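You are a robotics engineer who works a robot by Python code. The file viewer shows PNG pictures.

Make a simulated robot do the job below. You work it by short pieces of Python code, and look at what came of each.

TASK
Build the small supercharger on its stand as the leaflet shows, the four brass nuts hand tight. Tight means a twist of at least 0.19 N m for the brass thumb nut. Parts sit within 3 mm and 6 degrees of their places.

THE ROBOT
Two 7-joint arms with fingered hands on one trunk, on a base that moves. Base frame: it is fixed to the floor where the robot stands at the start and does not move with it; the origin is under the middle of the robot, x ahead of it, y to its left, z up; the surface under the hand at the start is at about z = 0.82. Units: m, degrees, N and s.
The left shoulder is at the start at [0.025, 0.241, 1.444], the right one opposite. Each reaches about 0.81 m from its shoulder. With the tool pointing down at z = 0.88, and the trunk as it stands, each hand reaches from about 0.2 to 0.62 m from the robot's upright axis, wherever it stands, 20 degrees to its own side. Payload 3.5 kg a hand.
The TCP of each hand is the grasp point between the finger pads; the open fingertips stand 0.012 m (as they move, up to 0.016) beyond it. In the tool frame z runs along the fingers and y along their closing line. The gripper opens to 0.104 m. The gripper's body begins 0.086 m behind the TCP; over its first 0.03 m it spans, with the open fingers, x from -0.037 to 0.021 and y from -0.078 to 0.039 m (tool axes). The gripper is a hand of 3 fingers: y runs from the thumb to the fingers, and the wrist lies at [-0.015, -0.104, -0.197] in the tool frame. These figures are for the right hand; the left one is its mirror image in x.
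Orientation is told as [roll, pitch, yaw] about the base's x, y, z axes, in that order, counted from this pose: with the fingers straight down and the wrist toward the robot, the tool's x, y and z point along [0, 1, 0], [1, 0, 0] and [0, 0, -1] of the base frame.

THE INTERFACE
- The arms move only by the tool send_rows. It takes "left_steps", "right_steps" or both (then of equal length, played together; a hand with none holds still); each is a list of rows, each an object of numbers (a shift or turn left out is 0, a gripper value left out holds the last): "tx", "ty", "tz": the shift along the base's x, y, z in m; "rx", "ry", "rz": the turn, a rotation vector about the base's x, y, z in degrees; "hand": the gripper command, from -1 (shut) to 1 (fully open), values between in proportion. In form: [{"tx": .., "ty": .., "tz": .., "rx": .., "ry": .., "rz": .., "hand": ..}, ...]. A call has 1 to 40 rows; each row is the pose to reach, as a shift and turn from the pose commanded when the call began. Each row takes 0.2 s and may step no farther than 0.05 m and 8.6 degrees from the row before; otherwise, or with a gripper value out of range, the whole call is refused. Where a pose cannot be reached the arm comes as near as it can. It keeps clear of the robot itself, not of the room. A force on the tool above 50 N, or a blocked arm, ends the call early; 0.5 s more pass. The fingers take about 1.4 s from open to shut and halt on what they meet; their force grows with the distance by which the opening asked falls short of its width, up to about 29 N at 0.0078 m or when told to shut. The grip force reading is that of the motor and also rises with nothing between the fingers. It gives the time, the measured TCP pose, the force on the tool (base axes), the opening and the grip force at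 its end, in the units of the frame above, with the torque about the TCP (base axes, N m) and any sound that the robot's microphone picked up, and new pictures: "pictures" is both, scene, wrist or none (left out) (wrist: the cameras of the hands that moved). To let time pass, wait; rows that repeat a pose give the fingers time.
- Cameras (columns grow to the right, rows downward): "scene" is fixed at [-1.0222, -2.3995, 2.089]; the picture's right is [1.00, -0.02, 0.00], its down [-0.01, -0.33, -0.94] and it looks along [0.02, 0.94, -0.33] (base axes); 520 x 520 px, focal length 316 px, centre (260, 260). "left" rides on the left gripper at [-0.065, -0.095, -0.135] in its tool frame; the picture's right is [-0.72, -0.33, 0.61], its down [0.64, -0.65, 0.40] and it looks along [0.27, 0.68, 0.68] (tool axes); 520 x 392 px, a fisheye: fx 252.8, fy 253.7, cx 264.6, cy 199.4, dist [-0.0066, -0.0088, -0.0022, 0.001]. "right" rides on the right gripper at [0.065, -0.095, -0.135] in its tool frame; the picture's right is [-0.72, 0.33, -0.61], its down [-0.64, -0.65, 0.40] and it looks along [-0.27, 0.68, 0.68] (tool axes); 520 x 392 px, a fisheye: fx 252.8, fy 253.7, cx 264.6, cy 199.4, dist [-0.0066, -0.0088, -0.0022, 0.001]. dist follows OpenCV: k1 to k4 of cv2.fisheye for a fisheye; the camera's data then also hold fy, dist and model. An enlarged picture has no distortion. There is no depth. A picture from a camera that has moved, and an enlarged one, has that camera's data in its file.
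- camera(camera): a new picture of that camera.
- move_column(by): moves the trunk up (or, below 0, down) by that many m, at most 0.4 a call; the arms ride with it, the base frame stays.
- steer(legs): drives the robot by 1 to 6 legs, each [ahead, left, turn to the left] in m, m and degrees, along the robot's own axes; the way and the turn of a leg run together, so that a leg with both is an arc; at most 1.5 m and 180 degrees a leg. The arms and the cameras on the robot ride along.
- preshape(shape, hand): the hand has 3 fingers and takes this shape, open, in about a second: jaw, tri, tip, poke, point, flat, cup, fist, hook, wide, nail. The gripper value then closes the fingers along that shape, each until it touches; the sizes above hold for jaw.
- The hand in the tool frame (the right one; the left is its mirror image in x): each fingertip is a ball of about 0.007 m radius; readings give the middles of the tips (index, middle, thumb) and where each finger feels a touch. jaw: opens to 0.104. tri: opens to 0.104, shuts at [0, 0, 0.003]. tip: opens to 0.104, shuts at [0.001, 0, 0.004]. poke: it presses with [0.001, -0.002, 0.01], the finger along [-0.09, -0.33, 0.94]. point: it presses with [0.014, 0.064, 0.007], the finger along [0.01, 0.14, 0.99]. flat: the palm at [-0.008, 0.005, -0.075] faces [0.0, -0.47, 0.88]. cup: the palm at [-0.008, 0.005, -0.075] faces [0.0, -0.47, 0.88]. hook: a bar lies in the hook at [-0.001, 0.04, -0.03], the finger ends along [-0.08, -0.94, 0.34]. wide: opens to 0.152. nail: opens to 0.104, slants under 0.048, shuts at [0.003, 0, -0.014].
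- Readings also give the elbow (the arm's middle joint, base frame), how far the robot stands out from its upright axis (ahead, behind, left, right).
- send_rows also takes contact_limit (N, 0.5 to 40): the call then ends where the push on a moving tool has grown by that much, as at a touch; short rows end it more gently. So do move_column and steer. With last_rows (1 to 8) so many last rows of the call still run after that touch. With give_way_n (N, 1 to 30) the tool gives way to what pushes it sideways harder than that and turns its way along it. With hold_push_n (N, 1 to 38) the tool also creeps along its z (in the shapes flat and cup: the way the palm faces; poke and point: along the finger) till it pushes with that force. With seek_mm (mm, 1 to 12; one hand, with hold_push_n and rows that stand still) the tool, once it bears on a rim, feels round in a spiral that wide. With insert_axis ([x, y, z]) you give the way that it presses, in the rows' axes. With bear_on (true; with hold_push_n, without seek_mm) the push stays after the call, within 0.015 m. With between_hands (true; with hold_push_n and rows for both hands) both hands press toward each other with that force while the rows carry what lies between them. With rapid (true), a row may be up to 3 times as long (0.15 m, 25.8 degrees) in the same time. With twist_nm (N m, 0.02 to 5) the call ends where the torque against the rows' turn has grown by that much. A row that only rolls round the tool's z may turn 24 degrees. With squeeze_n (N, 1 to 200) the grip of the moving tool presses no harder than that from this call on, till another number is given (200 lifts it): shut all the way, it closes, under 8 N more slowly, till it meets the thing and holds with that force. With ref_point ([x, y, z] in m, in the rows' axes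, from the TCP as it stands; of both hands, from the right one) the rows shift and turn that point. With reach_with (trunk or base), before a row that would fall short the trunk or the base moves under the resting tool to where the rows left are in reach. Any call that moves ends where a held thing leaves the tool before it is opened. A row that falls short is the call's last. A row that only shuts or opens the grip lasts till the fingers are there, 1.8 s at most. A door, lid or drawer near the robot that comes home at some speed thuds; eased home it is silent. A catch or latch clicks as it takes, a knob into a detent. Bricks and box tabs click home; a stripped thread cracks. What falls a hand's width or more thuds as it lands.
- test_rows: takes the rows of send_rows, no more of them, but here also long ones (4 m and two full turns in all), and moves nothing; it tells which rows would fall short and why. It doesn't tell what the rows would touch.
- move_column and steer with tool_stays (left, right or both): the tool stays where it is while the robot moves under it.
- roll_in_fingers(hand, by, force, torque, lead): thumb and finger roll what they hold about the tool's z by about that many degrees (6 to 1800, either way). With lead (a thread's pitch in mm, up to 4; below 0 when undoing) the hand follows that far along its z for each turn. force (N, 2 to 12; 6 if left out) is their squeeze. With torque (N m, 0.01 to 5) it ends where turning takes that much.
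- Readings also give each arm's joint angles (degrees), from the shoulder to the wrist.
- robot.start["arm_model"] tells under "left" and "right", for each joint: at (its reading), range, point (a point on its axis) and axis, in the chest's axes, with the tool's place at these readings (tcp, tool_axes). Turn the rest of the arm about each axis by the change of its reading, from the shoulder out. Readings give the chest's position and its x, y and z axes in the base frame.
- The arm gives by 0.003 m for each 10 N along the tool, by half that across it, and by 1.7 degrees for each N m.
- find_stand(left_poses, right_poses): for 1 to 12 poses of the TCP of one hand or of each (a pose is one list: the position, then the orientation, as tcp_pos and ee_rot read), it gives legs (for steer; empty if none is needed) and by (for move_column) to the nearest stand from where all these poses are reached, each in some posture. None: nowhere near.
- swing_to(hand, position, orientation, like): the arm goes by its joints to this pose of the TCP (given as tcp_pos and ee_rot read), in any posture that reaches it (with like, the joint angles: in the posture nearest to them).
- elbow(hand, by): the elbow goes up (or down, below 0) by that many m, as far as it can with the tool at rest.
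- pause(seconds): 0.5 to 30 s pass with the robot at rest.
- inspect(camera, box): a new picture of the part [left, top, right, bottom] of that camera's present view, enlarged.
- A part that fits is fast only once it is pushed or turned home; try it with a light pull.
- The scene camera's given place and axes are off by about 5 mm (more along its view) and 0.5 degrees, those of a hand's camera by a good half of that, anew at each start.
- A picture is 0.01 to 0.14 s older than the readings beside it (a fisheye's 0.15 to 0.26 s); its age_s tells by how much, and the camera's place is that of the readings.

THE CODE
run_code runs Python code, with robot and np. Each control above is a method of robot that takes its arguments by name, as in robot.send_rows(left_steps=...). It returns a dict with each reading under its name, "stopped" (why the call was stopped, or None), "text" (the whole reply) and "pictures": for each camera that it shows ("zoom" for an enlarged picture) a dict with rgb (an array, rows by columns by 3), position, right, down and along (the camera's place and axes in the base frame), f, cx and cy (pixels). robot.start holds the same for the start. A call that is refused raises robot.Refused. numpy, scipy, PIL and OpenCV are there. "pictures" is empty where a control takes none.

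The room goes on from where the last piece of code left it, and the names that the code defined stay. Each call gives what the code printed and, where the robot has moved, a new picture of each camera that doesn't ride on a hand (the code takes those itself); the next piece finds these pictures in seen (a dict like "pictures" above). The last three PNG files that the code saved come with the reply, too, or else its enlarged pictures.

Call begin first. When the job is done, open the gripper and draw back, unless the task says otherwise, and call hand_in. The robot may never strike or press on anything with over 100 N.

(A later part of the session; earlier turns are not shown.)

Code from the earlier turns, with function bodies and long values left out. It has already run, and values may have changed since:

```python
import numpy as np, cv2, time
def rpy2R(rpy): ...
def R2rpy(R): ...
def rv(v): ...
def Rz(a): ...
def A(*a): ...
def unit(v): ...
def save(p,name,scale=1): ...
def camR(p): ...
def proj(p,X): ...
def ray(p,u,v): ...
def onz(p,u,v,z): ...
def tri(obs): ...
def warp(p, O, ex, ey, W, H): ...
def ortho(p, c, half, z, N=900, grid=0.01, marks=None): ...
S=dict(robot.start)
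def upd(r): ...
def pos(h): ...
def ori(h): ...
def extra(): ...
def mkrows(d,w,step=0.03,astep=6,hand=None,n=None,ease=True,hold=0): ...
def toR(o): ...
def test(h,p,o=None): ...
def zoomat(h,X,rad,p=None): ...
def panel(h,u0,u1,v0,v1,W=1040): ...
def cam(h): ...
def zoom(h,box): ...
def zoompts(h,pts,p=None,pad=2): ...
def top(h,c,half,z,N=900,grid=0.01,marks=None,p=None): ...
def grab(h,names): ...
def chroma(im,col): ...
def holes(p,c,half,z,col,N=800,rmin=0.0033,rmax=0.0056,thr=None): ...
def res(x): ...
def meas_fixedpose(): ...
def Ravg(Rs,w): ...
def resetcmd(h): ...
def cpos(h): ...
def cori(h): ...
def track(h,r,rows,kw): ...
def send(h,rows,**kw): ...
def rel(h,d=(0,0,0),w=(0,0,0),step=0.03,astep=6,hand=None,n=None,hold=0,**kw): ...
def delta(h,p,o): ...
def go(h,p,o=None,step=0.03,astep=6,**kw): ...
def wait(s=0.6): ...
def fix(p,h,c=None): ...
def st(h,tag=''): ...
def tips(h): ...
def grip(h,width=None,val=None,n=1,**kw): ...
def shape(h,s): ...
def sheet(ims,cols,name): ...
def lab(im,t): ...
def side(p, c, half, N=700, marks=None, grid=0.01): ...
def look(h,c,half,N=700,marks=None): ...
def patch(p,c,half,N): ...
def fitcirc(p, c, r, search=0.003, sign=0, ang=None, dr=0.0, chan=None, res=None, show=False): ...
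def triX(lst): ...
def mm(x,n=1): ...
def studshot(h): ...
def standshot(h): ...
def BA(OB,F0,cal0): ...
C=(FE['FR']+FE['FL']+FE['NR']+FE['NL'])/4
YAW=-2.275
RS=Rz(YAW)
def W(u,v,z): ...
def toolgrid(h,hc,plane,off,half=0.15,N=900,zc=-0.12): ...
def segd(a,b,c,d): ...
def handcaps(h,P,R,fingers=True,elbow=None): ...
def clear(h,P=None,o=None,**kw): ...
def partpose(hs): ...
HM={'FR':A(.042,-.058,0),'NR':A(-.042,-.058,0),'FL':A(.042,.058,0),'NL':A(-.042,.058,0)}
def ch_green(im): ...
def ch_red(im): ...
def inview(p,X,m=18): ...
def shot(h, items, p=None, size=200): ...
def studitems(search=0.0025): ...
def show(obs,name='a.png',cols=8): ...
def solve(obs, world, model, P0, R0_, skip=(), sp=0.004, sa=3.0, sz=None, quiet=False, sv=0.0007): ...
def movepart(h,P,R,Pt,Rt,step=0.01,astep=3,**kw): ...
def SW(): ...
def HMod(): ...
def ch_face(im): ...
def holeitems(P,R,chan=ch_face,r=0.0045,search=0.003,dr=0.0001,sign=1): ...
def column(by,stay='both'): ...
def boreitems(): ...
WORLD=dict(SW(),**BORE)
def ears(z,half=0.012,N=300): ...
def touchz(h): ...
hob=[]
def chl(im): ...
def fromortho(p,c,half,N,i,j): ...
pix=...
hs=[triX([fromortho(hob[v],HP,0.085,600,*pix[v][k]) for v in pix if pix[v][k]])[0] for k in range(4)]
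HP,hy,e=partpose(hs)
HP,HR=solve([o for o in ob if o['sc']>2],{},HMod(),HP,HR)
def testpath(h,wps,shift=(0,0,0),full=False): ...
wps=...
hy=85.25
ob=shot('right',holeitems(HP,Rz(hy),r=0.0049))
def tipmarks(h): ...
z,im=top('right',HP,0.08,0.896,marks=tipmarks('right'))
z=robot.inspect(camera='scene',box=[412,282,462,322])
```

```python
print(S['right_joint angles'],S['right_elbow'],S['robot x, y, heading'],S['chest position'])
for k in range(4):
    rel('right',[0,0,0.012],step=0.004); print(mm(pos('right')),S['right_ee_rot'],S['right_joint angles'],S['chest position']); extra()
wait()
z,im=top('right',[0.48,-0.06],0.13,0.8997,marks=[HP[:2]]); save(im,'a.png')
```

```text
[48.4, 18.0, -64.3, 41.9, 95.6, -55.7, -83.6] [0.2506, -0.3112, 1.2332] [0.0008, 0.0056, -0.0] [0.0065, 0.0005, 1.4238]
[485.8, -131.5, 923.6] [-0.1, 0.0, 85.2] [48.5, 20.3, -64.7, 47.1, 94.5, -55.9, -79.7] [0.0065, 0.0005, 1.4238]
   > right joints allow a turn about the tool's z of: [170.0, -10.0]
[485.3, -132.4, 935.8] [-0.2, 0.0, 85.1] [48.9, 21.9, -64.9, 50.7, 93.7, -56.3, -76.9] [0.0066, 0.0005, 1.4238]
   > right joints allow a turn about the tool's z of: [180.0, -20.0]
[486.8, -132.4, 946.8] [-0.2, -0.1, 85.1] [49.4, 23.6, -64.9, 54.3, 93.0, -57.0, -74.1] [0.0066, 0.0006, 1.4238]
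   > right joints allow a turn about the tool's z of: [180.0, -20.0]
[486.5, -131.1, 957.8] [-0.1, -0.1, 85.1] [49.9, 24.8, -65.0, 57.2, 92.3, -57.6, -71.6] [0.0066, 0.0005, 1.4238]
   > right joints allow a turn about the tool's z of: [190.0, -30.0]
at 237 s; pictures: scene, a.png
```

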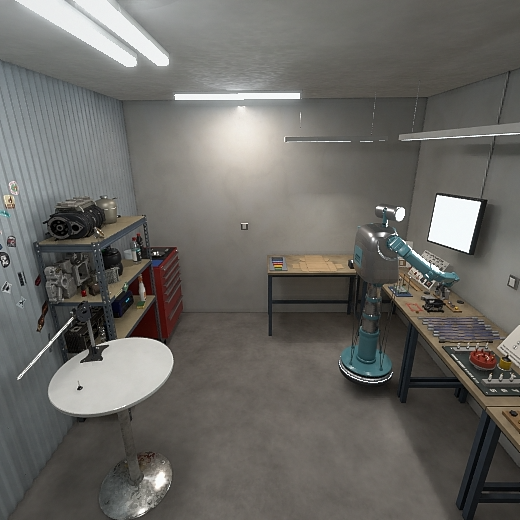

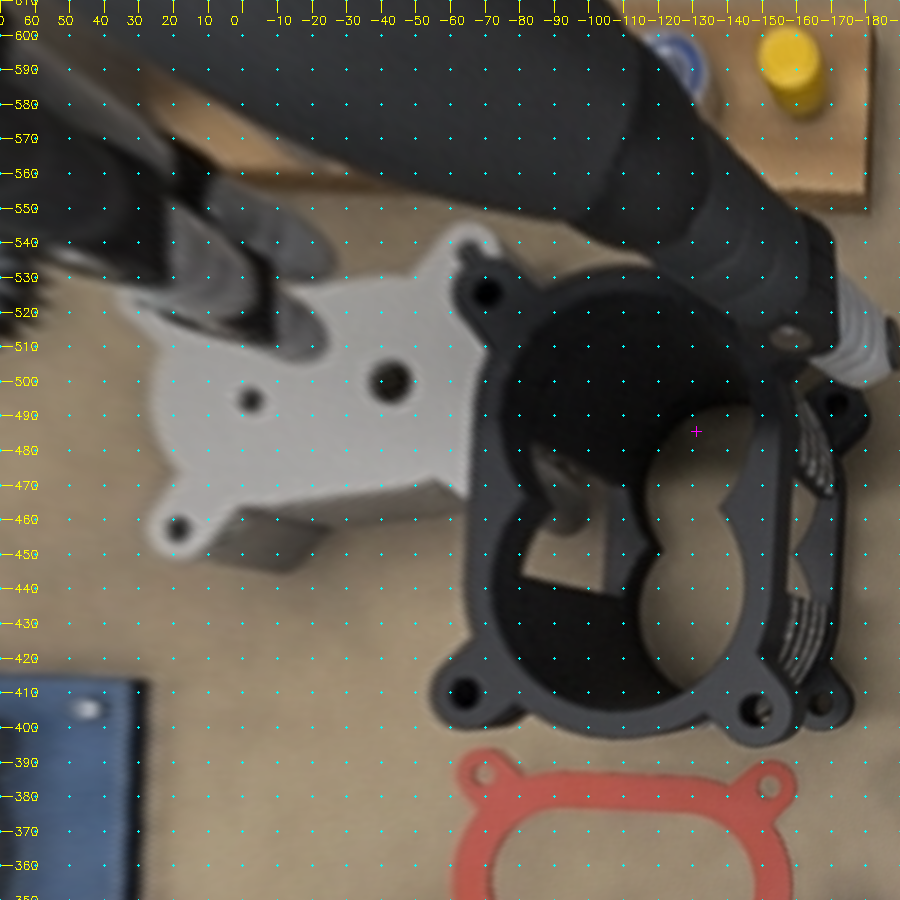

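```python
column(-0.05)
HP=A(0.4655,-0.1095,0.8997); hy=87.0
def findplate(h,P,yaw,r=0.0049,search=0.003,thr=2,name=None):
    ob=shot(h,holeitems(P,Rz(yaw),r=r,search=search))
    if name: show(ob,name)
    good=[o for o in ob if o['sc']>thr]
    P,R=solve(good,{},HMod(),P,Rz(yaw),sa=(0.1,0.1,3),sz=0.0003); return P,np.degrees(np.arctan2(R[1,0],R[0,0])),len(good)
go('right',[HP[0],HP[1],0.955],[0,0,hy],step=0.01); wait()
HP,hy,n=findplate('right',HP,hy,name='a.png')
go('right',[HP[0],HP[1],0.918],[0,0,hy],step=0.006); wait(); st('right')
HP,hy,n=findplate('right',HP,hy,name='b.png')
z,im=top('right',HP,0.08,0.8997,marks=tipmarks('right')); save(im,'c.png')
```

```text
chest [0.0111, -0.0007, 1.3757]
  res {'r:hNR': 0.4, 'r:hFL': 0.4, 'r:hNL': 0.5}
  view err [('right', [0.0, 0.0, 0.1])]
  part [465.23, -109.61, 899.68] rot [ 2.000e-02 -2.000e-02  8.666e+01] sd [0.71, 0.71, 0.28] [0.1  0.1  0.15]
 right t=242.3 p [464.2, -111.0, 916.1] cmd [464.9, -110.1, 917.4] rpy [-0.2, -0.2, 86.7] F [1.0, -0.9, 1.1] M [0.01, 0.01, 0.02] w 0.104 gf 0.0 
  res {'r:hNR': 0.4, 'r:hFL': 0.4, 'r:hNL': 0.4}
  view err [('right', [0.0, 0.0, 0.1])]
  part [464.81, -109.72, 899.66] rot [ 3.000e-02 -2.000e-02  8.673e+01] sd [0.7, 0.71, 0.28] [0.1  0.1  0.15]
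at 242 s; pictures: scene, a.png, b.png, c.png
```

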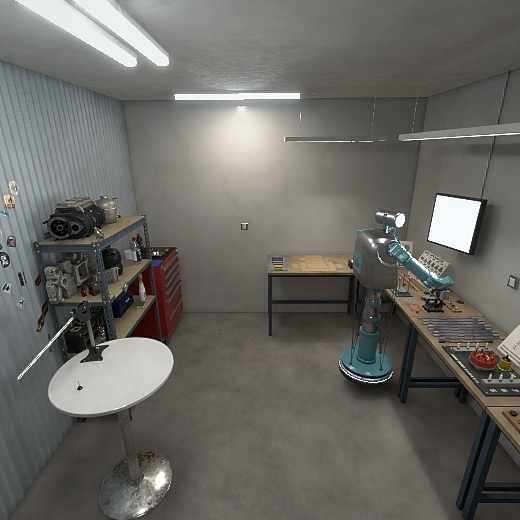

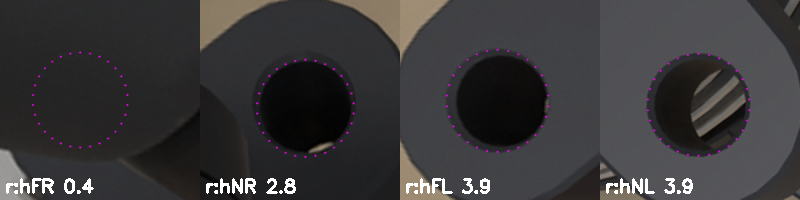

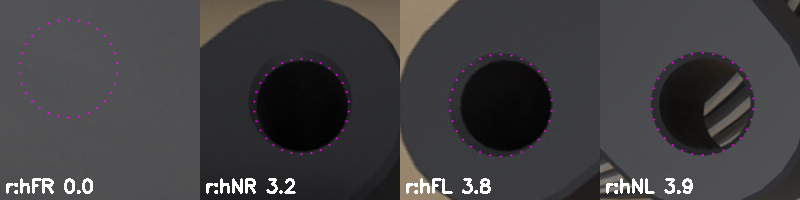

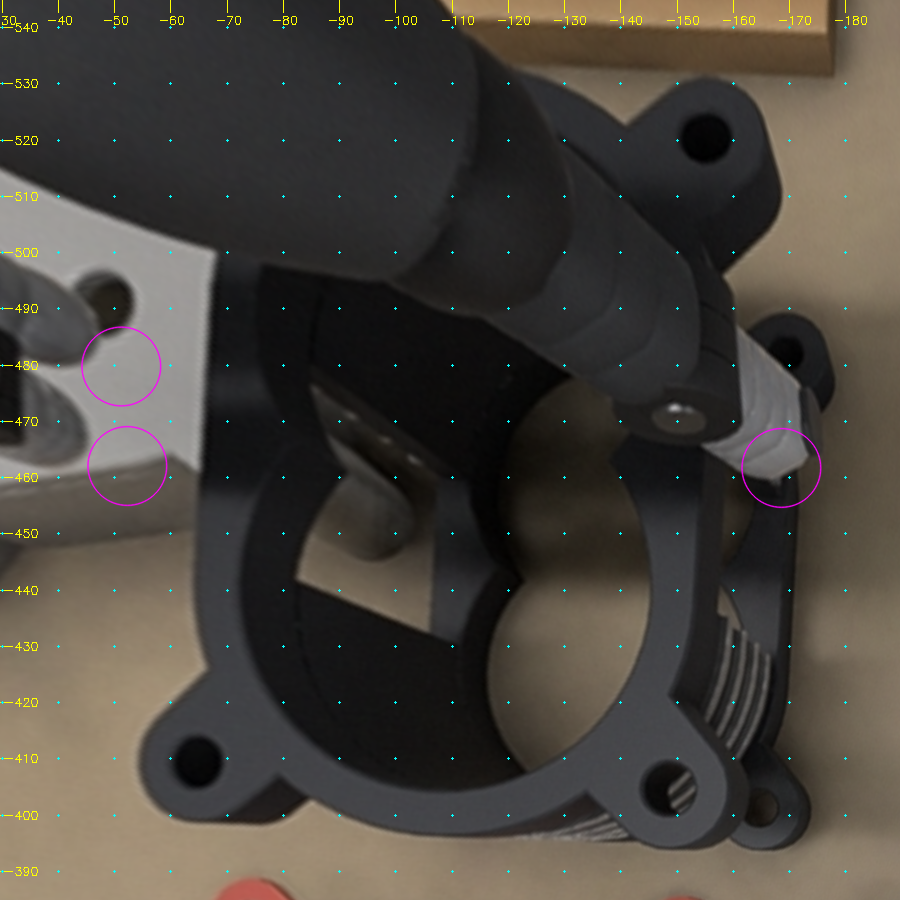

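```python
go('right',[HP[0],HP[1],0.8978],[0,0,hy],step=0.004,contact_limit=4); wait(); st('right'); F0r=np.array(S['right_wrist_force'])
if not S['stopped'] and pos('right')[2]<0.902:
    grip('right',val=-1,squeeze_n=16); wait(); st('right'); tips('right'); extra()
    rel('right',[0,0,0.025],step=0.005); wait(1); st('right'); extra()
    P=HP+A(0,0,0.025); ob=shot('right',holeitems(P,Rz(hy),r=0.0049)); show(ob)
    P,R=solve([o for o in ob if o['sc']>2],{},HMod(),P,Rz(hy))
z=robot.inspect(camera='scene',box=[412,275,462,325]); save(z['pictures']['zoom'],'z.png',2)
```

```text
right t=244.6 p [465.0, -108.8, 897.4] cmd [464.8, -109.5, 897.7] rpy [-0.2, -0.2, 86.7] F [-0.3, -0.4, 0.3] M [0.02, 0.0, -0.02] w 0.104 gf 0.1 
 right t=246.6 p [465.3, -109.7, 898.0] cmd [464.8, -109.5, 897.7] rpy [-0.2, -0.3, 86.7] F [-1.0, -1.8, 1.1] M [0.04, 0.0, 0.03] w 0.083 gf 16.2 
   tips [[6.2, 47.6, 3.8], [-11.2, 48.3, 4.3], [0.2, -50.2, 2.4]]
   > right_touch: [[0.0058, 0.0438, 0.0038], [-0.0105, 0.044, 0.004], [-0.0005, -0.0449, 0.0003]]
 right t=248.9 p [465.5, -109.7, 921.6] cmd [464.8, -109.5, 922.7] rpy [-0.1, 0.4, 86.6] F [-0.5, 0.2, -5.9] M [0.01, 0.0, -0.03] w 0.083 gf 16.4 
   > right_touch: [[0.0062, 0.0432, 0.0042], [-0.0112, 0.0441, 0.0044], [0.0004, -0.0455, 0.0007]]
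  res {'r:hNR': 0.0, 'r:hFL': 0.0, 'r:hNL': 0.0}
  view err [('right', [-0.0, -0.0, 0.0])]
  part [465.46, -109.04, 924.13] rot [ 0.28  0.59 86.86] sd [0.7, 0.72, 0.73] [0.43 0.46 0.17]
at 249 s; pictures: scene, a.png, z.png
```

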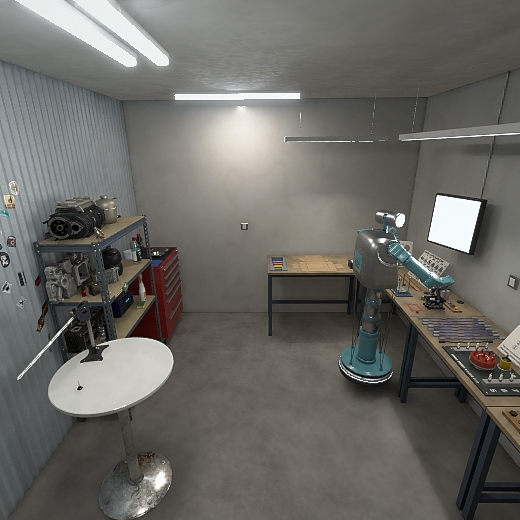

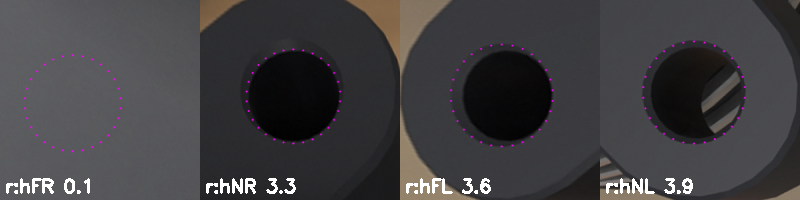

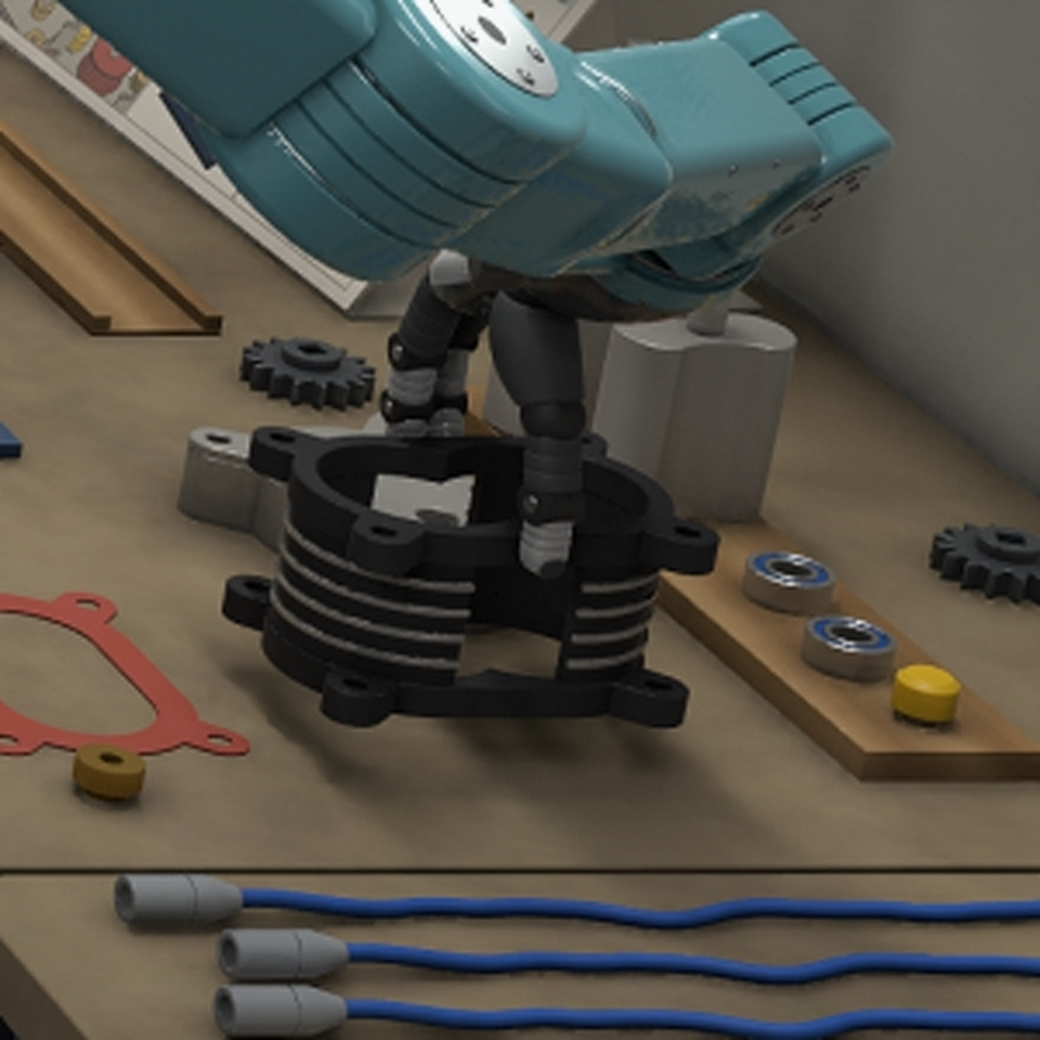

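```python
grip('right',val=-1,squeeze_n=22)
go('right',[HP[0],HP[1],1.115],step=0.012); st('right'); extra()
go('right',[0.42,-0.10,1.115],[0,0,30],step=0.012,astep=4); st('right'); extra()
def drive(legs,**kw):
    r=upd(robot.steer(legs=legs,**kw)); resetcmd('left'); resetcmd('right'); print('base',S['robot x, y, heading'],r['stopped']); extra()
drive([[0,0.17,0]]); st('right'); st('left')
wps=[([C[0],C[1],1.115],[0,0,YAW]),([C[0],C[1],1.0],[0,0,YAW]),([C[0],C[1],0.925],[0,0,YAW])]
for dz in (0,0.04): print(testpath('right',wps,[0,0,dz]))
```

```text
right t=253.4 p [466.4, -108.4, 1115.9] cmd [465.1, -109.5, 1115.2] rpy [-0.1, 0.4, 86.6] F [-0.3, 0.1, -4.2] M [0.01, 0.0, -0.02] w 0.0844 gf 21.9 
   > right_touch: [[0.0063, 0.0453, 0.0041], [-0.011, 0.0444, 0.0039], [0.0016, -0.0449, 0.0008]]
   > right joints allow a turn about the tool's z of: [200.0, -130.0]
 right t=256.8 p [420.4, -99.7, 1114.4] cmd [420.1, -100.0, 1114.9] rpy [0.4, 0.1, 30.1] F [0.1, 0.4, -5.4] M [0.03, 0.01, 0.01] w 0.085 gf 21.6 
   > right_touch: [[0.0057, 0.0439, 0.0032], [-0.0103, 0.0445, 0.0037], [0.0004, -0.0451, -0.0006]]
   > right joints allow a turn about the tool's z of: [120.0, -210.0]
base [0.0018, 0.1605, 0.3] None
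   > right_touch: [[0.0055, 0.0437, 0.0029], [-0.0111, 0.0445, 0.0032], [0.001, -0.0458, 0.0]]
 right t=258.8 p [420.2, 64.1, 1114.8] cmd [420.2, 64.1, 1114.8] rpy [0.1, 0.2, 30.4] F [0.5, 0.1, -6.2] M [0.0, 0.0, -0.04] w 0.0849 gf 22.2 
 left t=258.8 p [358.8, 625.7, 1121.2] cmd [358.8, 625.7, 1121.2] rpy [0.0, 10.1, -39.7] F [0.3, -0.2, -0.9] M [0.03, 0.02, 0.03] w 0.0972 gf 0.0 
every row is in reach
every row is in reach
at 259 s; pictures: scene
```

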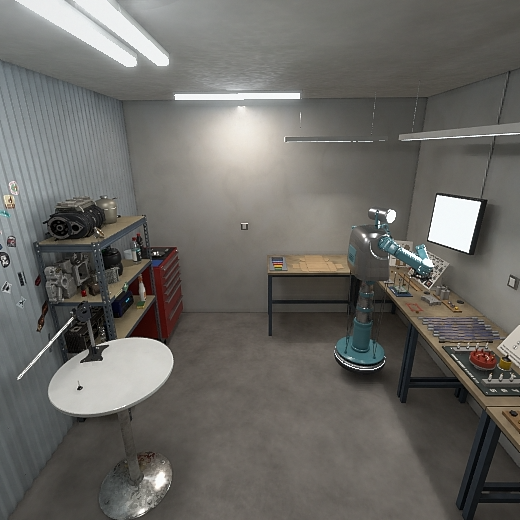

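```python
go('right',W(0,0,1.103),[0,0,YAW],step=0.012,astep=4); st('right'); extra(); print(S['right_joint angles'])
print(test('left',[0.43,0.47,1.06],[0,-15,-70])[:200])
go('left',[0.43,0.47,1.06],[0,-15,-70]); wait(1)
P=cpos('right')+A(0,0,0.002); R=RS.copy()
z,im=look('left',W(0,0,1.04),0.1,900); save(im,'b.png')
z,im=look('right',W(0,0,1.06),0.1,900); save(im,'c.png')
def lowitems(P,R,dz=-0.070): return [('l'+k,P+R@(X+A(0,0,dz)),0.0049,0.003,1,0.0001,ch_face) for k,X in HM.items()]
ob=shot('left',studitems()+holeitems(P,R,r=0.0049)+lowitems(P,R)+boreitems())+shot('right',studitems()+holeitems(P,R,r=0.0049)+lowitems(P,R)+boreitems()); show(ob,'a.png',7)
```

```text
right t=262.4 p [351.1, 242.9, 1102.0] cmd [350.0, 241.4, 1102.5] rpy [-0.2, 0.1, -2.5] F [-0.4, 0.8, -5.5] M [-0.01, -0.01, 0.03] w 0.0849 gf 21.8 
   > right_touch: [[0.0061, 0.044, 0.0032], [-0.0094, 0.0438, 0.0037], [0.0013, -0.0446, 0.0009]]
   > right joints allow a turn about the tool's z of: [70.0, -220.0]
[65.5, -2.0, -84.4, 109.6, 28.8, -113.4, 97.2]
every row is in reach
left fingertips at the last pose, as now bent (base frame): [[0.442, 0.417, 1.071], [0.46, 0.421, 1.071], [0.411, 0.521, 1.044]]
at 265 s; pictures: scene, b.png, c.png, a.png
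```

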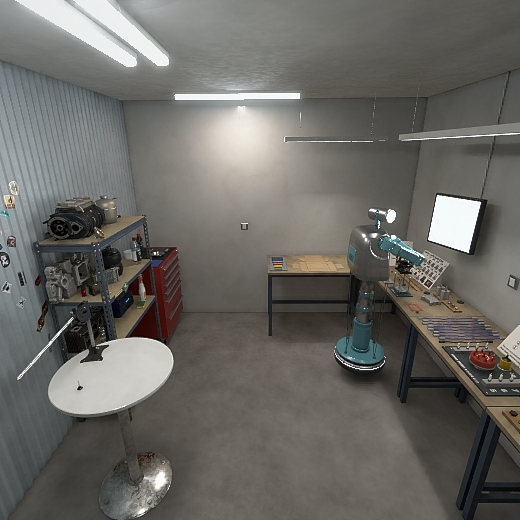

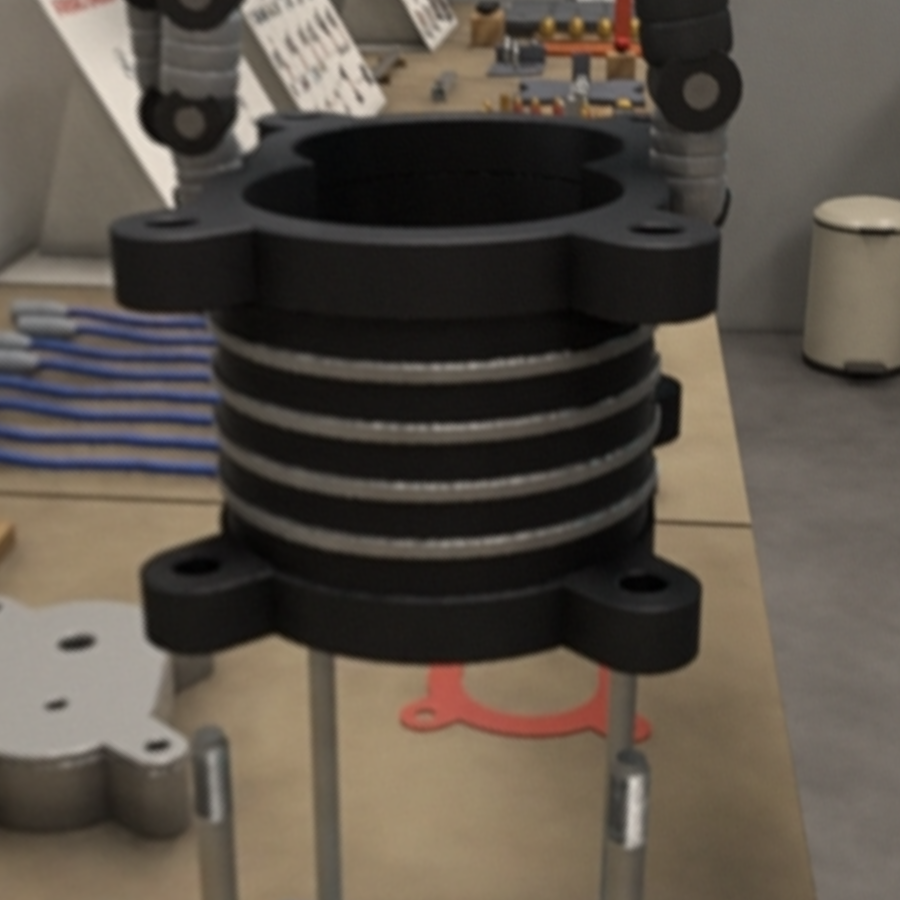

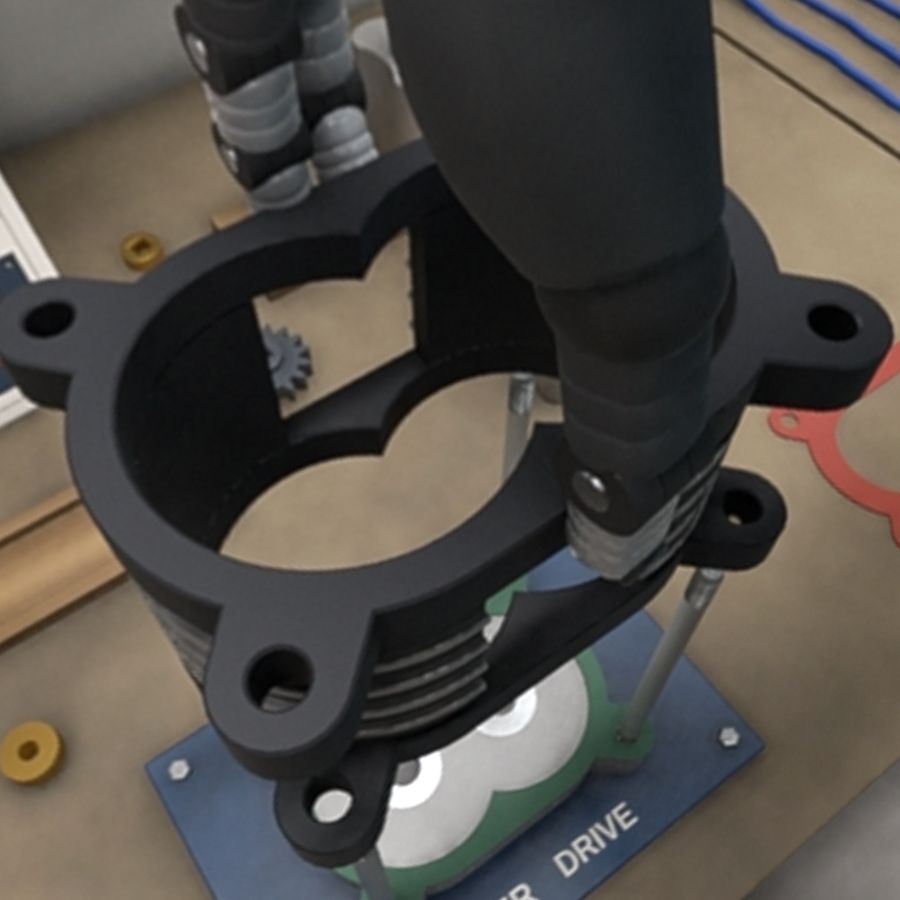

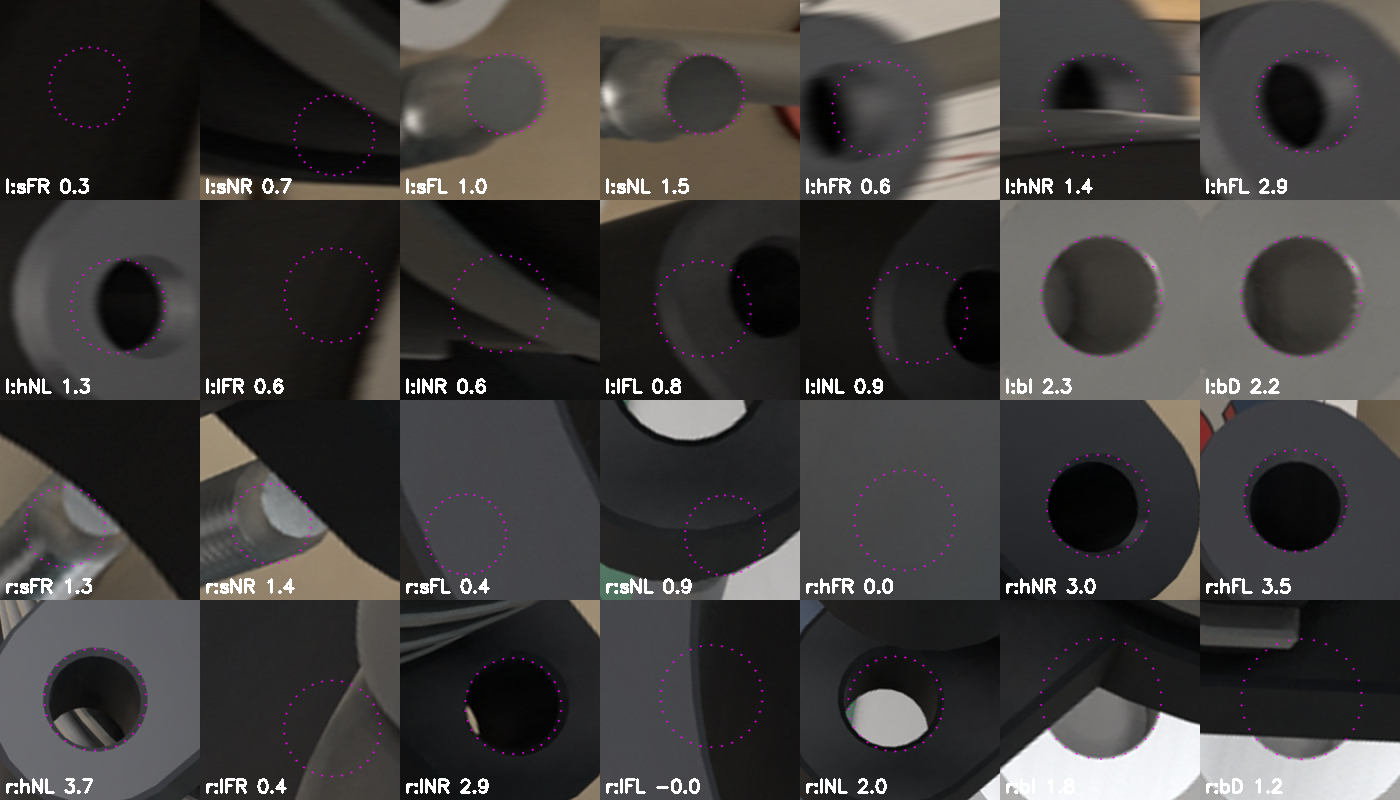

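```python
go('left',[0.44,0.44,1.13],[0,0,-70]); wait(1)
def housing_obs(P,R):
    it=lambda: studitems()+[('h'+k,P+R@X,0.0052,0.003,1,0.0001,ch_face) for k,X in HM.items()]+[('l'+k,P+R@(X+A(0,0,-0.066)),0.0052,0.003,1,0.0001,ch_face) for k,X in HM.items()]+boreitems()
    return shot('left',it())+shot('right',it())
ob=housing_obs(P,R); show(ob,'a.png',7)
```

```text
at 267 s; pictures: scene, a.png
```

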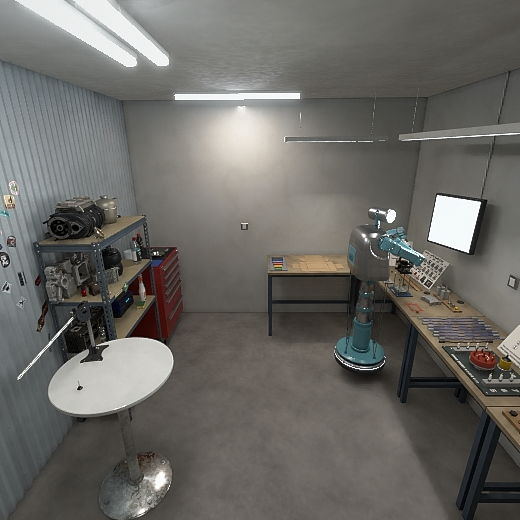

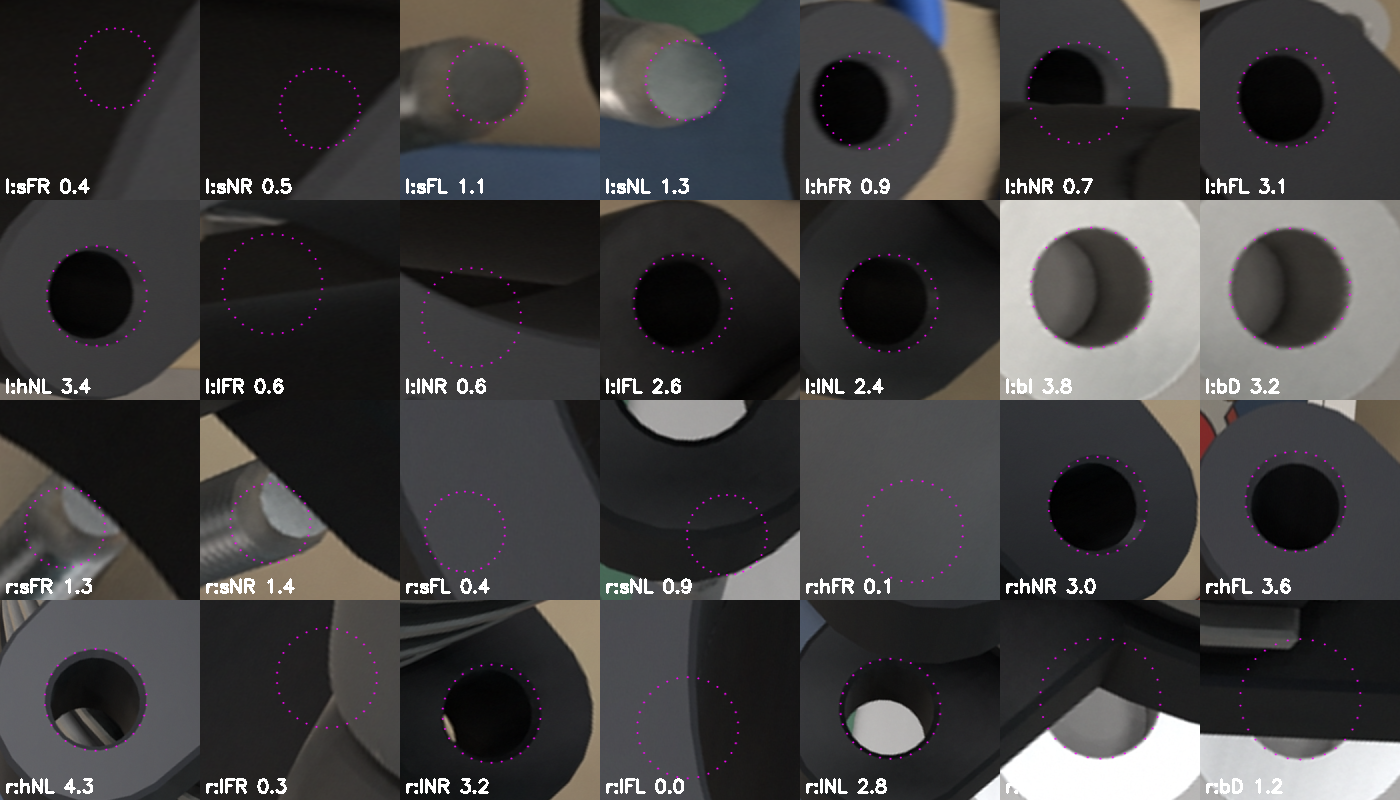

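```python
HMOD=dict(HMod(),**{'l'+k:X+A(0,0,-0.066) for k,X in HM.items()})
def use(ob,names): return [o for o in ob if o['h'][0]+':'+o['name'] in names.split()]
P,R=solve(use(ob,'l:sFL l:sNL l:hFL l:hNL l:lFL l:lNL l:bI l:bD r:hNR r:hFL r:hNL r:lNR r:lNL r:bI r:bD'),WORLD,HMOD,P,R)
movepart('right',P,R,W(0,0,1.0843),RS,step=0.004,hold=1); wait(1); st('right'); extra()
P=W(0,0,1.0843); R=RS.copy()
ob=housing_obs(P,R); show(ob,'a.png',7)
```

```text
res {'l:sFL': 0.4, 'l:sNL': 0.4, 'l:hFL': 0.2, 'l:hNL': 0.3, 'l:lFL': 0.2, 'l:lNL': 0.2, 'l:bI': 0.2, 'l:bD': 0.2, 'r:hNR': 0.2, 'r:hFL': 0.4, 'r:hNL': 0.1, 'r:lNR': 0.1, 'r:lNL': 0.3, 'r:bI': 0.1, 'r:bD': 0.3}
  view err [('left', [-1.1, -0.3, 0.5]), ('right', [-0.2, -0.0, -0.1])]
  part [349.23, 241.87, 1104.73] rot [ 0.45  0.68 -2.37] sd [0.24, 0.35, 0.41] [0.13 0.12 0.11]
 right t=270.1 p [349.3, 239.3, 1082.8] cmd [349.6, 239.3, 1082.3] rpy [-0.6, -0.4, -2.2] F [-0.1, 0.5, -5.8] M [-0.02, 0.0, 0.03] w 0.085 gf 21.6 
   > right_touch: [[0.0057, 0.0442, 0.0029], [-0.0113, 0.0438, 0.0046], [0.0002, -0.0449, 0.0014]]
at 270 s; pictures: scene, a.png
```

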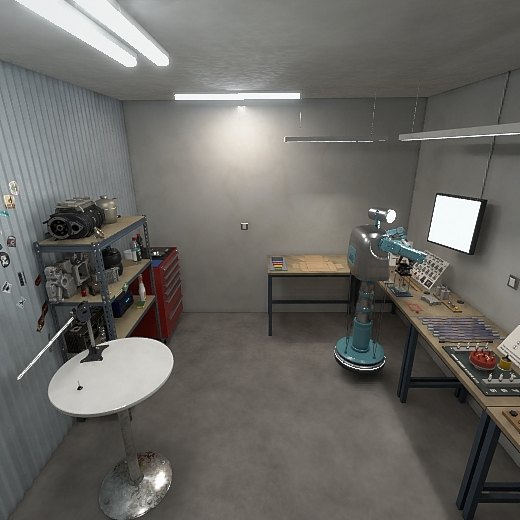

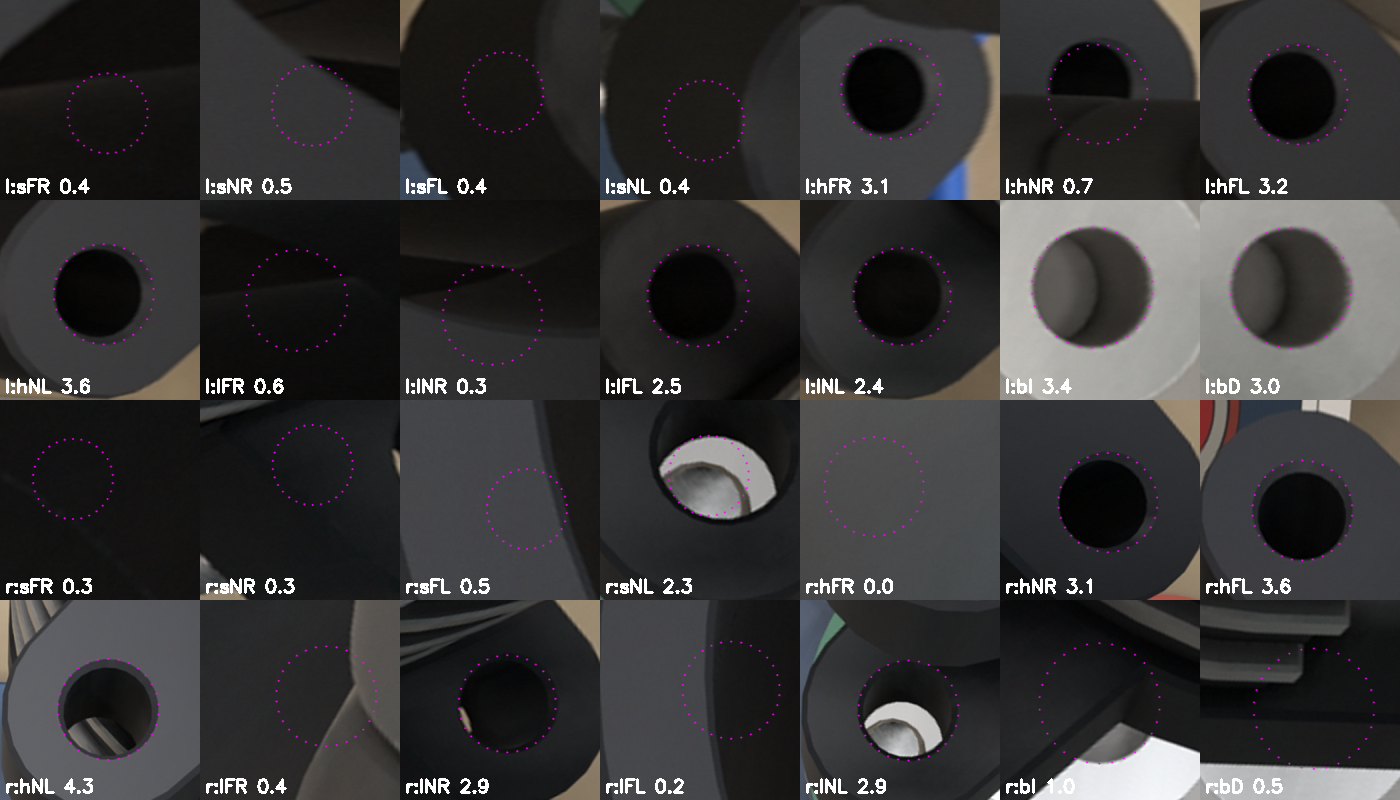

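```python
P,R=solve(use(ob,'l:hFR l:hFL l:hNL l:lFL l:lNL l:bI l:bD r:hNR r:hFL r:hNL r:lNR r:lNL r:bI'),WORLD,HMOD,P,R)
movepart('right',P,R,W(0,0,1.0823),RS,step=0.002,hold=1)
rel('right',[0,0,-0.016],step=0.002,contact_limit=4); wait(); st('right'); extra()
z,im=look('left',W(0,0,1.02),0.09,900); save(im,'b.png')
```

```text
res {'l:hFR': 0.2, 'l:hFL': 0.3, 'l:hNL': 0.3, 'l:lFL': 0.4, 'l:lNL': 0.5, 'l:bI': 0.4, 'l:bD': 0.3, 'r:hNR': 0.1, 'r:hFL': 0.4, 'r:hNL': 0.1, 'r:lNR': 0.1, 'r:lNL': 0.5, 'r:bI': 0.1}
  view err [('left', [-1.0, -0.4, 0.1]), ('right', [0.3, -0.1, 0.3])]
  part [348.67, 239.2, 1084.46] rot [ 0.06  0.13 -1.94] sd [0.3, 0.34, 0.43] [0.11 0.12 0.1 ]
 right t=273.7 p [348.5, 240.3, 1064.4] cmd [349.5, 240.1, 1064.2] rpy [-0.6, -0.7, -2.7] F [-0.2, 0.4, -5.6] M [0.04, 0.01, -0.01] w 0.0851 gf 22.3 
   > right_touch: [[0.0062, 0.0442, 0.0034], [-0.0099, 0.0435, 0.0039], [-0.0001, -0.0443, 0.0015]]
at 274 s; pictures: scene, b.png
```

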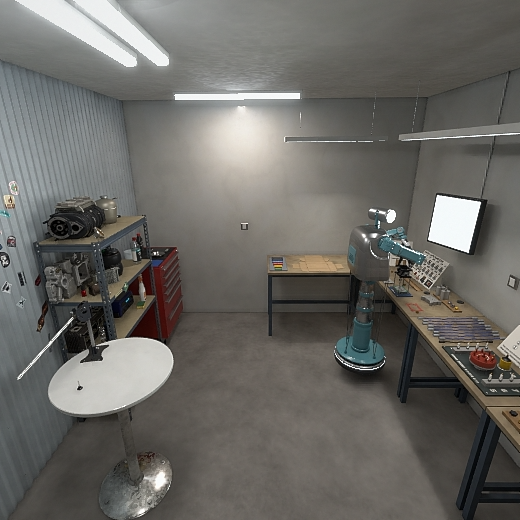

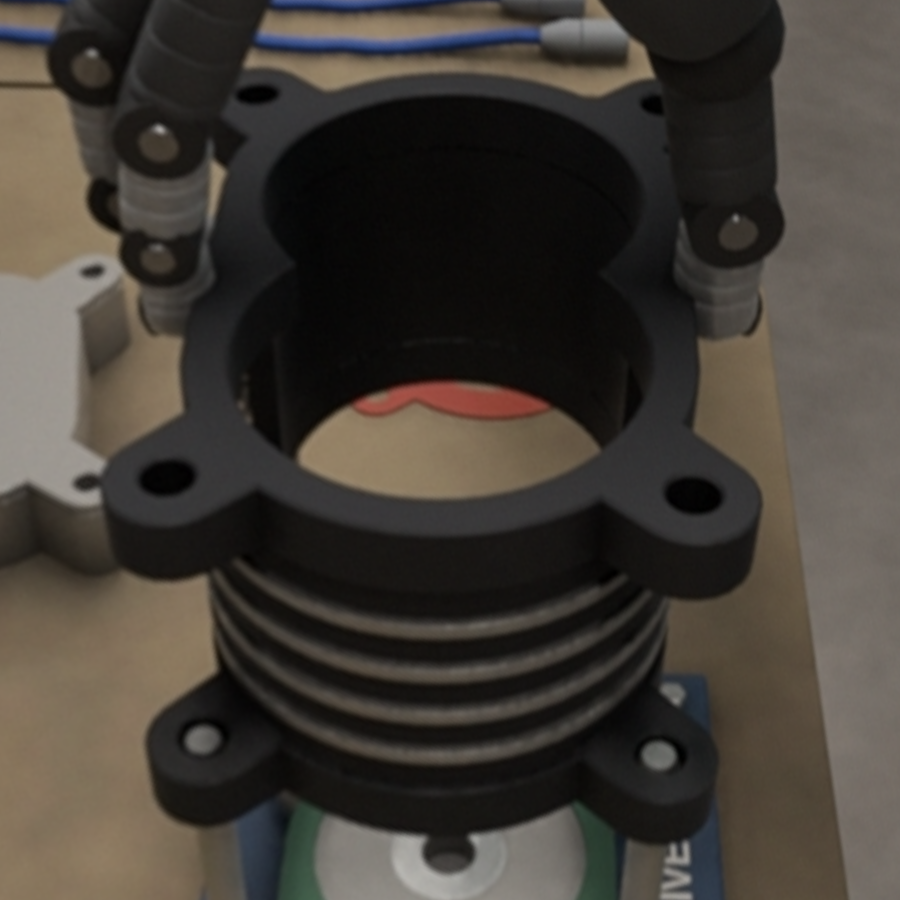

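```python
def descend(h,z,step=0.003,lim=4,seg=0.02):
    while cpos(h)[2]>z+0.0002:
        rel(h,[0,0,max(z-cpos(h)[2],-seg)],step=step,contact_limit=lim); st(h)
        if S['stopped']: return False
    return True
if descend('right',1.017) and descend('right',0.995,step=0.002): descend('right',0.926)
wait(); st('right'); extra()
z,im=look('left',W(0,0,0.92),0.1,900); save(im,'b.png')
```

```text
right t=275.6 p [349.0, 240.7, 1043.5] cmd [349.5, 240.1, 1044.2] rpy [-0.6, -0.7, -2.7] F [1.5, 0.0, -6.3] M [-0.02, 0.0, -0.02] w 0.0851 gf 21.8 
 right t=277.5 p [349.4, 239.6, 1024.1] cmd [349.5, 240.1, 1024.2] rpy [-0.5, -0.6, -2.5] F [-0.1, -0.1, -6.3] M [-0.03, -0.02, 0.03] w 0.0851 gf 21.9 
 right t=278.5 p [349.5, 241.0, 1017.0] cmd [349.5, 240.1, 1017.0] rpy [-0.6, -0.6, -2.6] F [-0.5, 0.6, -6.0] M [-0.01, -0.02, 0.01] w 0.0851 gf 22.0 
 right t=280.8 p [349.4, 239.8, 996.2] cmd [349.5, 240.1, 996.8] rpy [-0.7, -0.6, -2.6] F [-0.1, -0.9, -5.9] M [0.01, 0.01, 0.01] w 0.0851 gf 21.8 
 right t=281.4 p [347.9, 239.3, 995.1] cmd [349.5, 240.1, 995.0] rpy [-0.6, -0.7, -2.6] F [0.9, -0.1, -5.5] M [0.07, -0.01, 0.01] w 0.0828 gf 22.2 
 right t=283.1 p [350.1, 239.0, 975.0] cmd [349.6, 239.9, 975.0] rpy [-0.7, -0.7, -2.6] F [0.3, 0.8, -5.6] M [0.0, 0.02, 0.01] w 0.0825 gf 22.3 
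 right t=284.9 p [350.2, 239.9, 954.4] cmd [349.7, 239.9, 954.9] rpy [-0.7, -0.6, -2.6] F [0.3, 0.0, -5.9] M [-0.03, 0.0, 0.0] w 0.0825 gf 21.9 
 right t=286.6 p [349.8, 240.0, 935.5] cmd [349.7, 239.9, 935.0] rpy [-0.8, -0.7, -2.6] F [-0.5, 0.7, -5.3] M [0.01, 0.0, -0.05] w 0.0836 gf 21.8 
 right t=288.0 p [349.4, 240.7, 930.4] cmd [349.4, 240.7, 930.4] rpy [-0.7, -0.9, -2.5] F [-1.5, -0.3, -1.3] M [-0.01, -0.09, 0.03] w 0.0823 gf 22.0 STOP:stopped in row 3 (right hand): the force on the tool changed by as much as was asked; the commanded pose now lies on the row's line, as far along as the tool got
 right t=288.6 p [349.3, 238.7, 931.1] cmd [349.4, 240.7, 930.4] rpy [-0.7, -1.0, -2.5] F [-1.5, 1.0, -0.9] M [-0.02, -0.12, 0.0] w 0.0822 gf 22.2
at 289 s; pictures: scene, b.png
```

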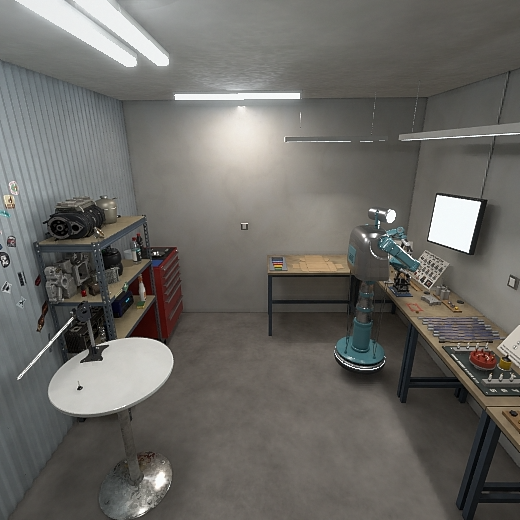

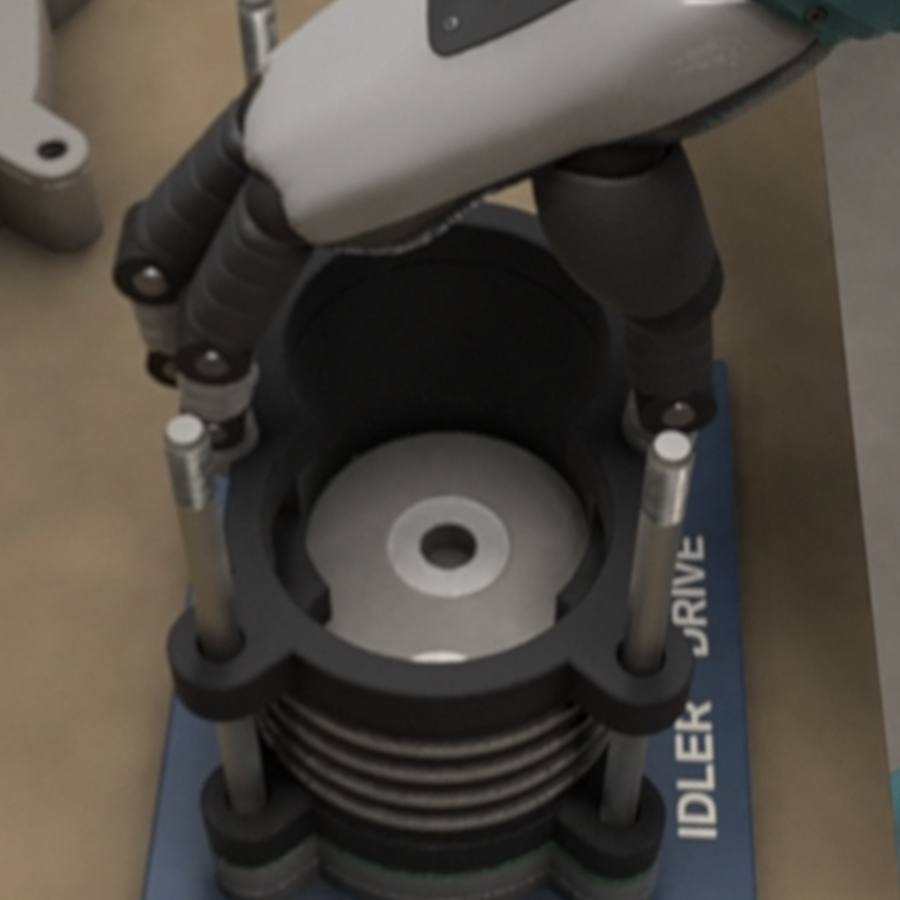

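```python
rel('right',[0,0,-0.0005]); grip('right',val=1,n=3); st('right')
rel('right',[0,0,0.03],step=0.006,contact_limit=4); go('right',W(0,0,1.07),[0,0,YAW],step=0.02); wait()
z,im=look('left',W(0,0,0.89),0.09,700); ims=[im]
go('left',[0.36,0.55,1.13],[0,0,-20])
RD=A(0.657,0.127,0.91); RI=A(0.654,0.045,0.91)
go('right',[0.55,-0.02,1.08],[0,5,10]); wait()
z,im=look('right',(RD+RI)/2,0.11,700); ims.append(im); sheet(ims,2,'a.png')
z,im=top('right',(RD+RI)/2,0.08,0.91); save(im,'b.png'); rv1=z
go('right',[0.55,0.22,1.08],[0,5,0]); wait()
go('left',[0.55,0.40,1.15],[0,0,-45]); wait()
z,im=top('left',(RD+RI)/2,0.08,0.91); save(im,'c.png'); rv2=z
```

```text
right t=294.9 p [349.2, 238.4, 931.0] cmd [349.4, 240.7, 929.9] rpy [-0.7, -1.0, -2.4] F [-0.8, 0.1, 0.0] M [0.0, 0.03, -0.01] w 0.0966 gf 0.1
at 315 s; pictures: scene, a.png, b.png, c.png
```

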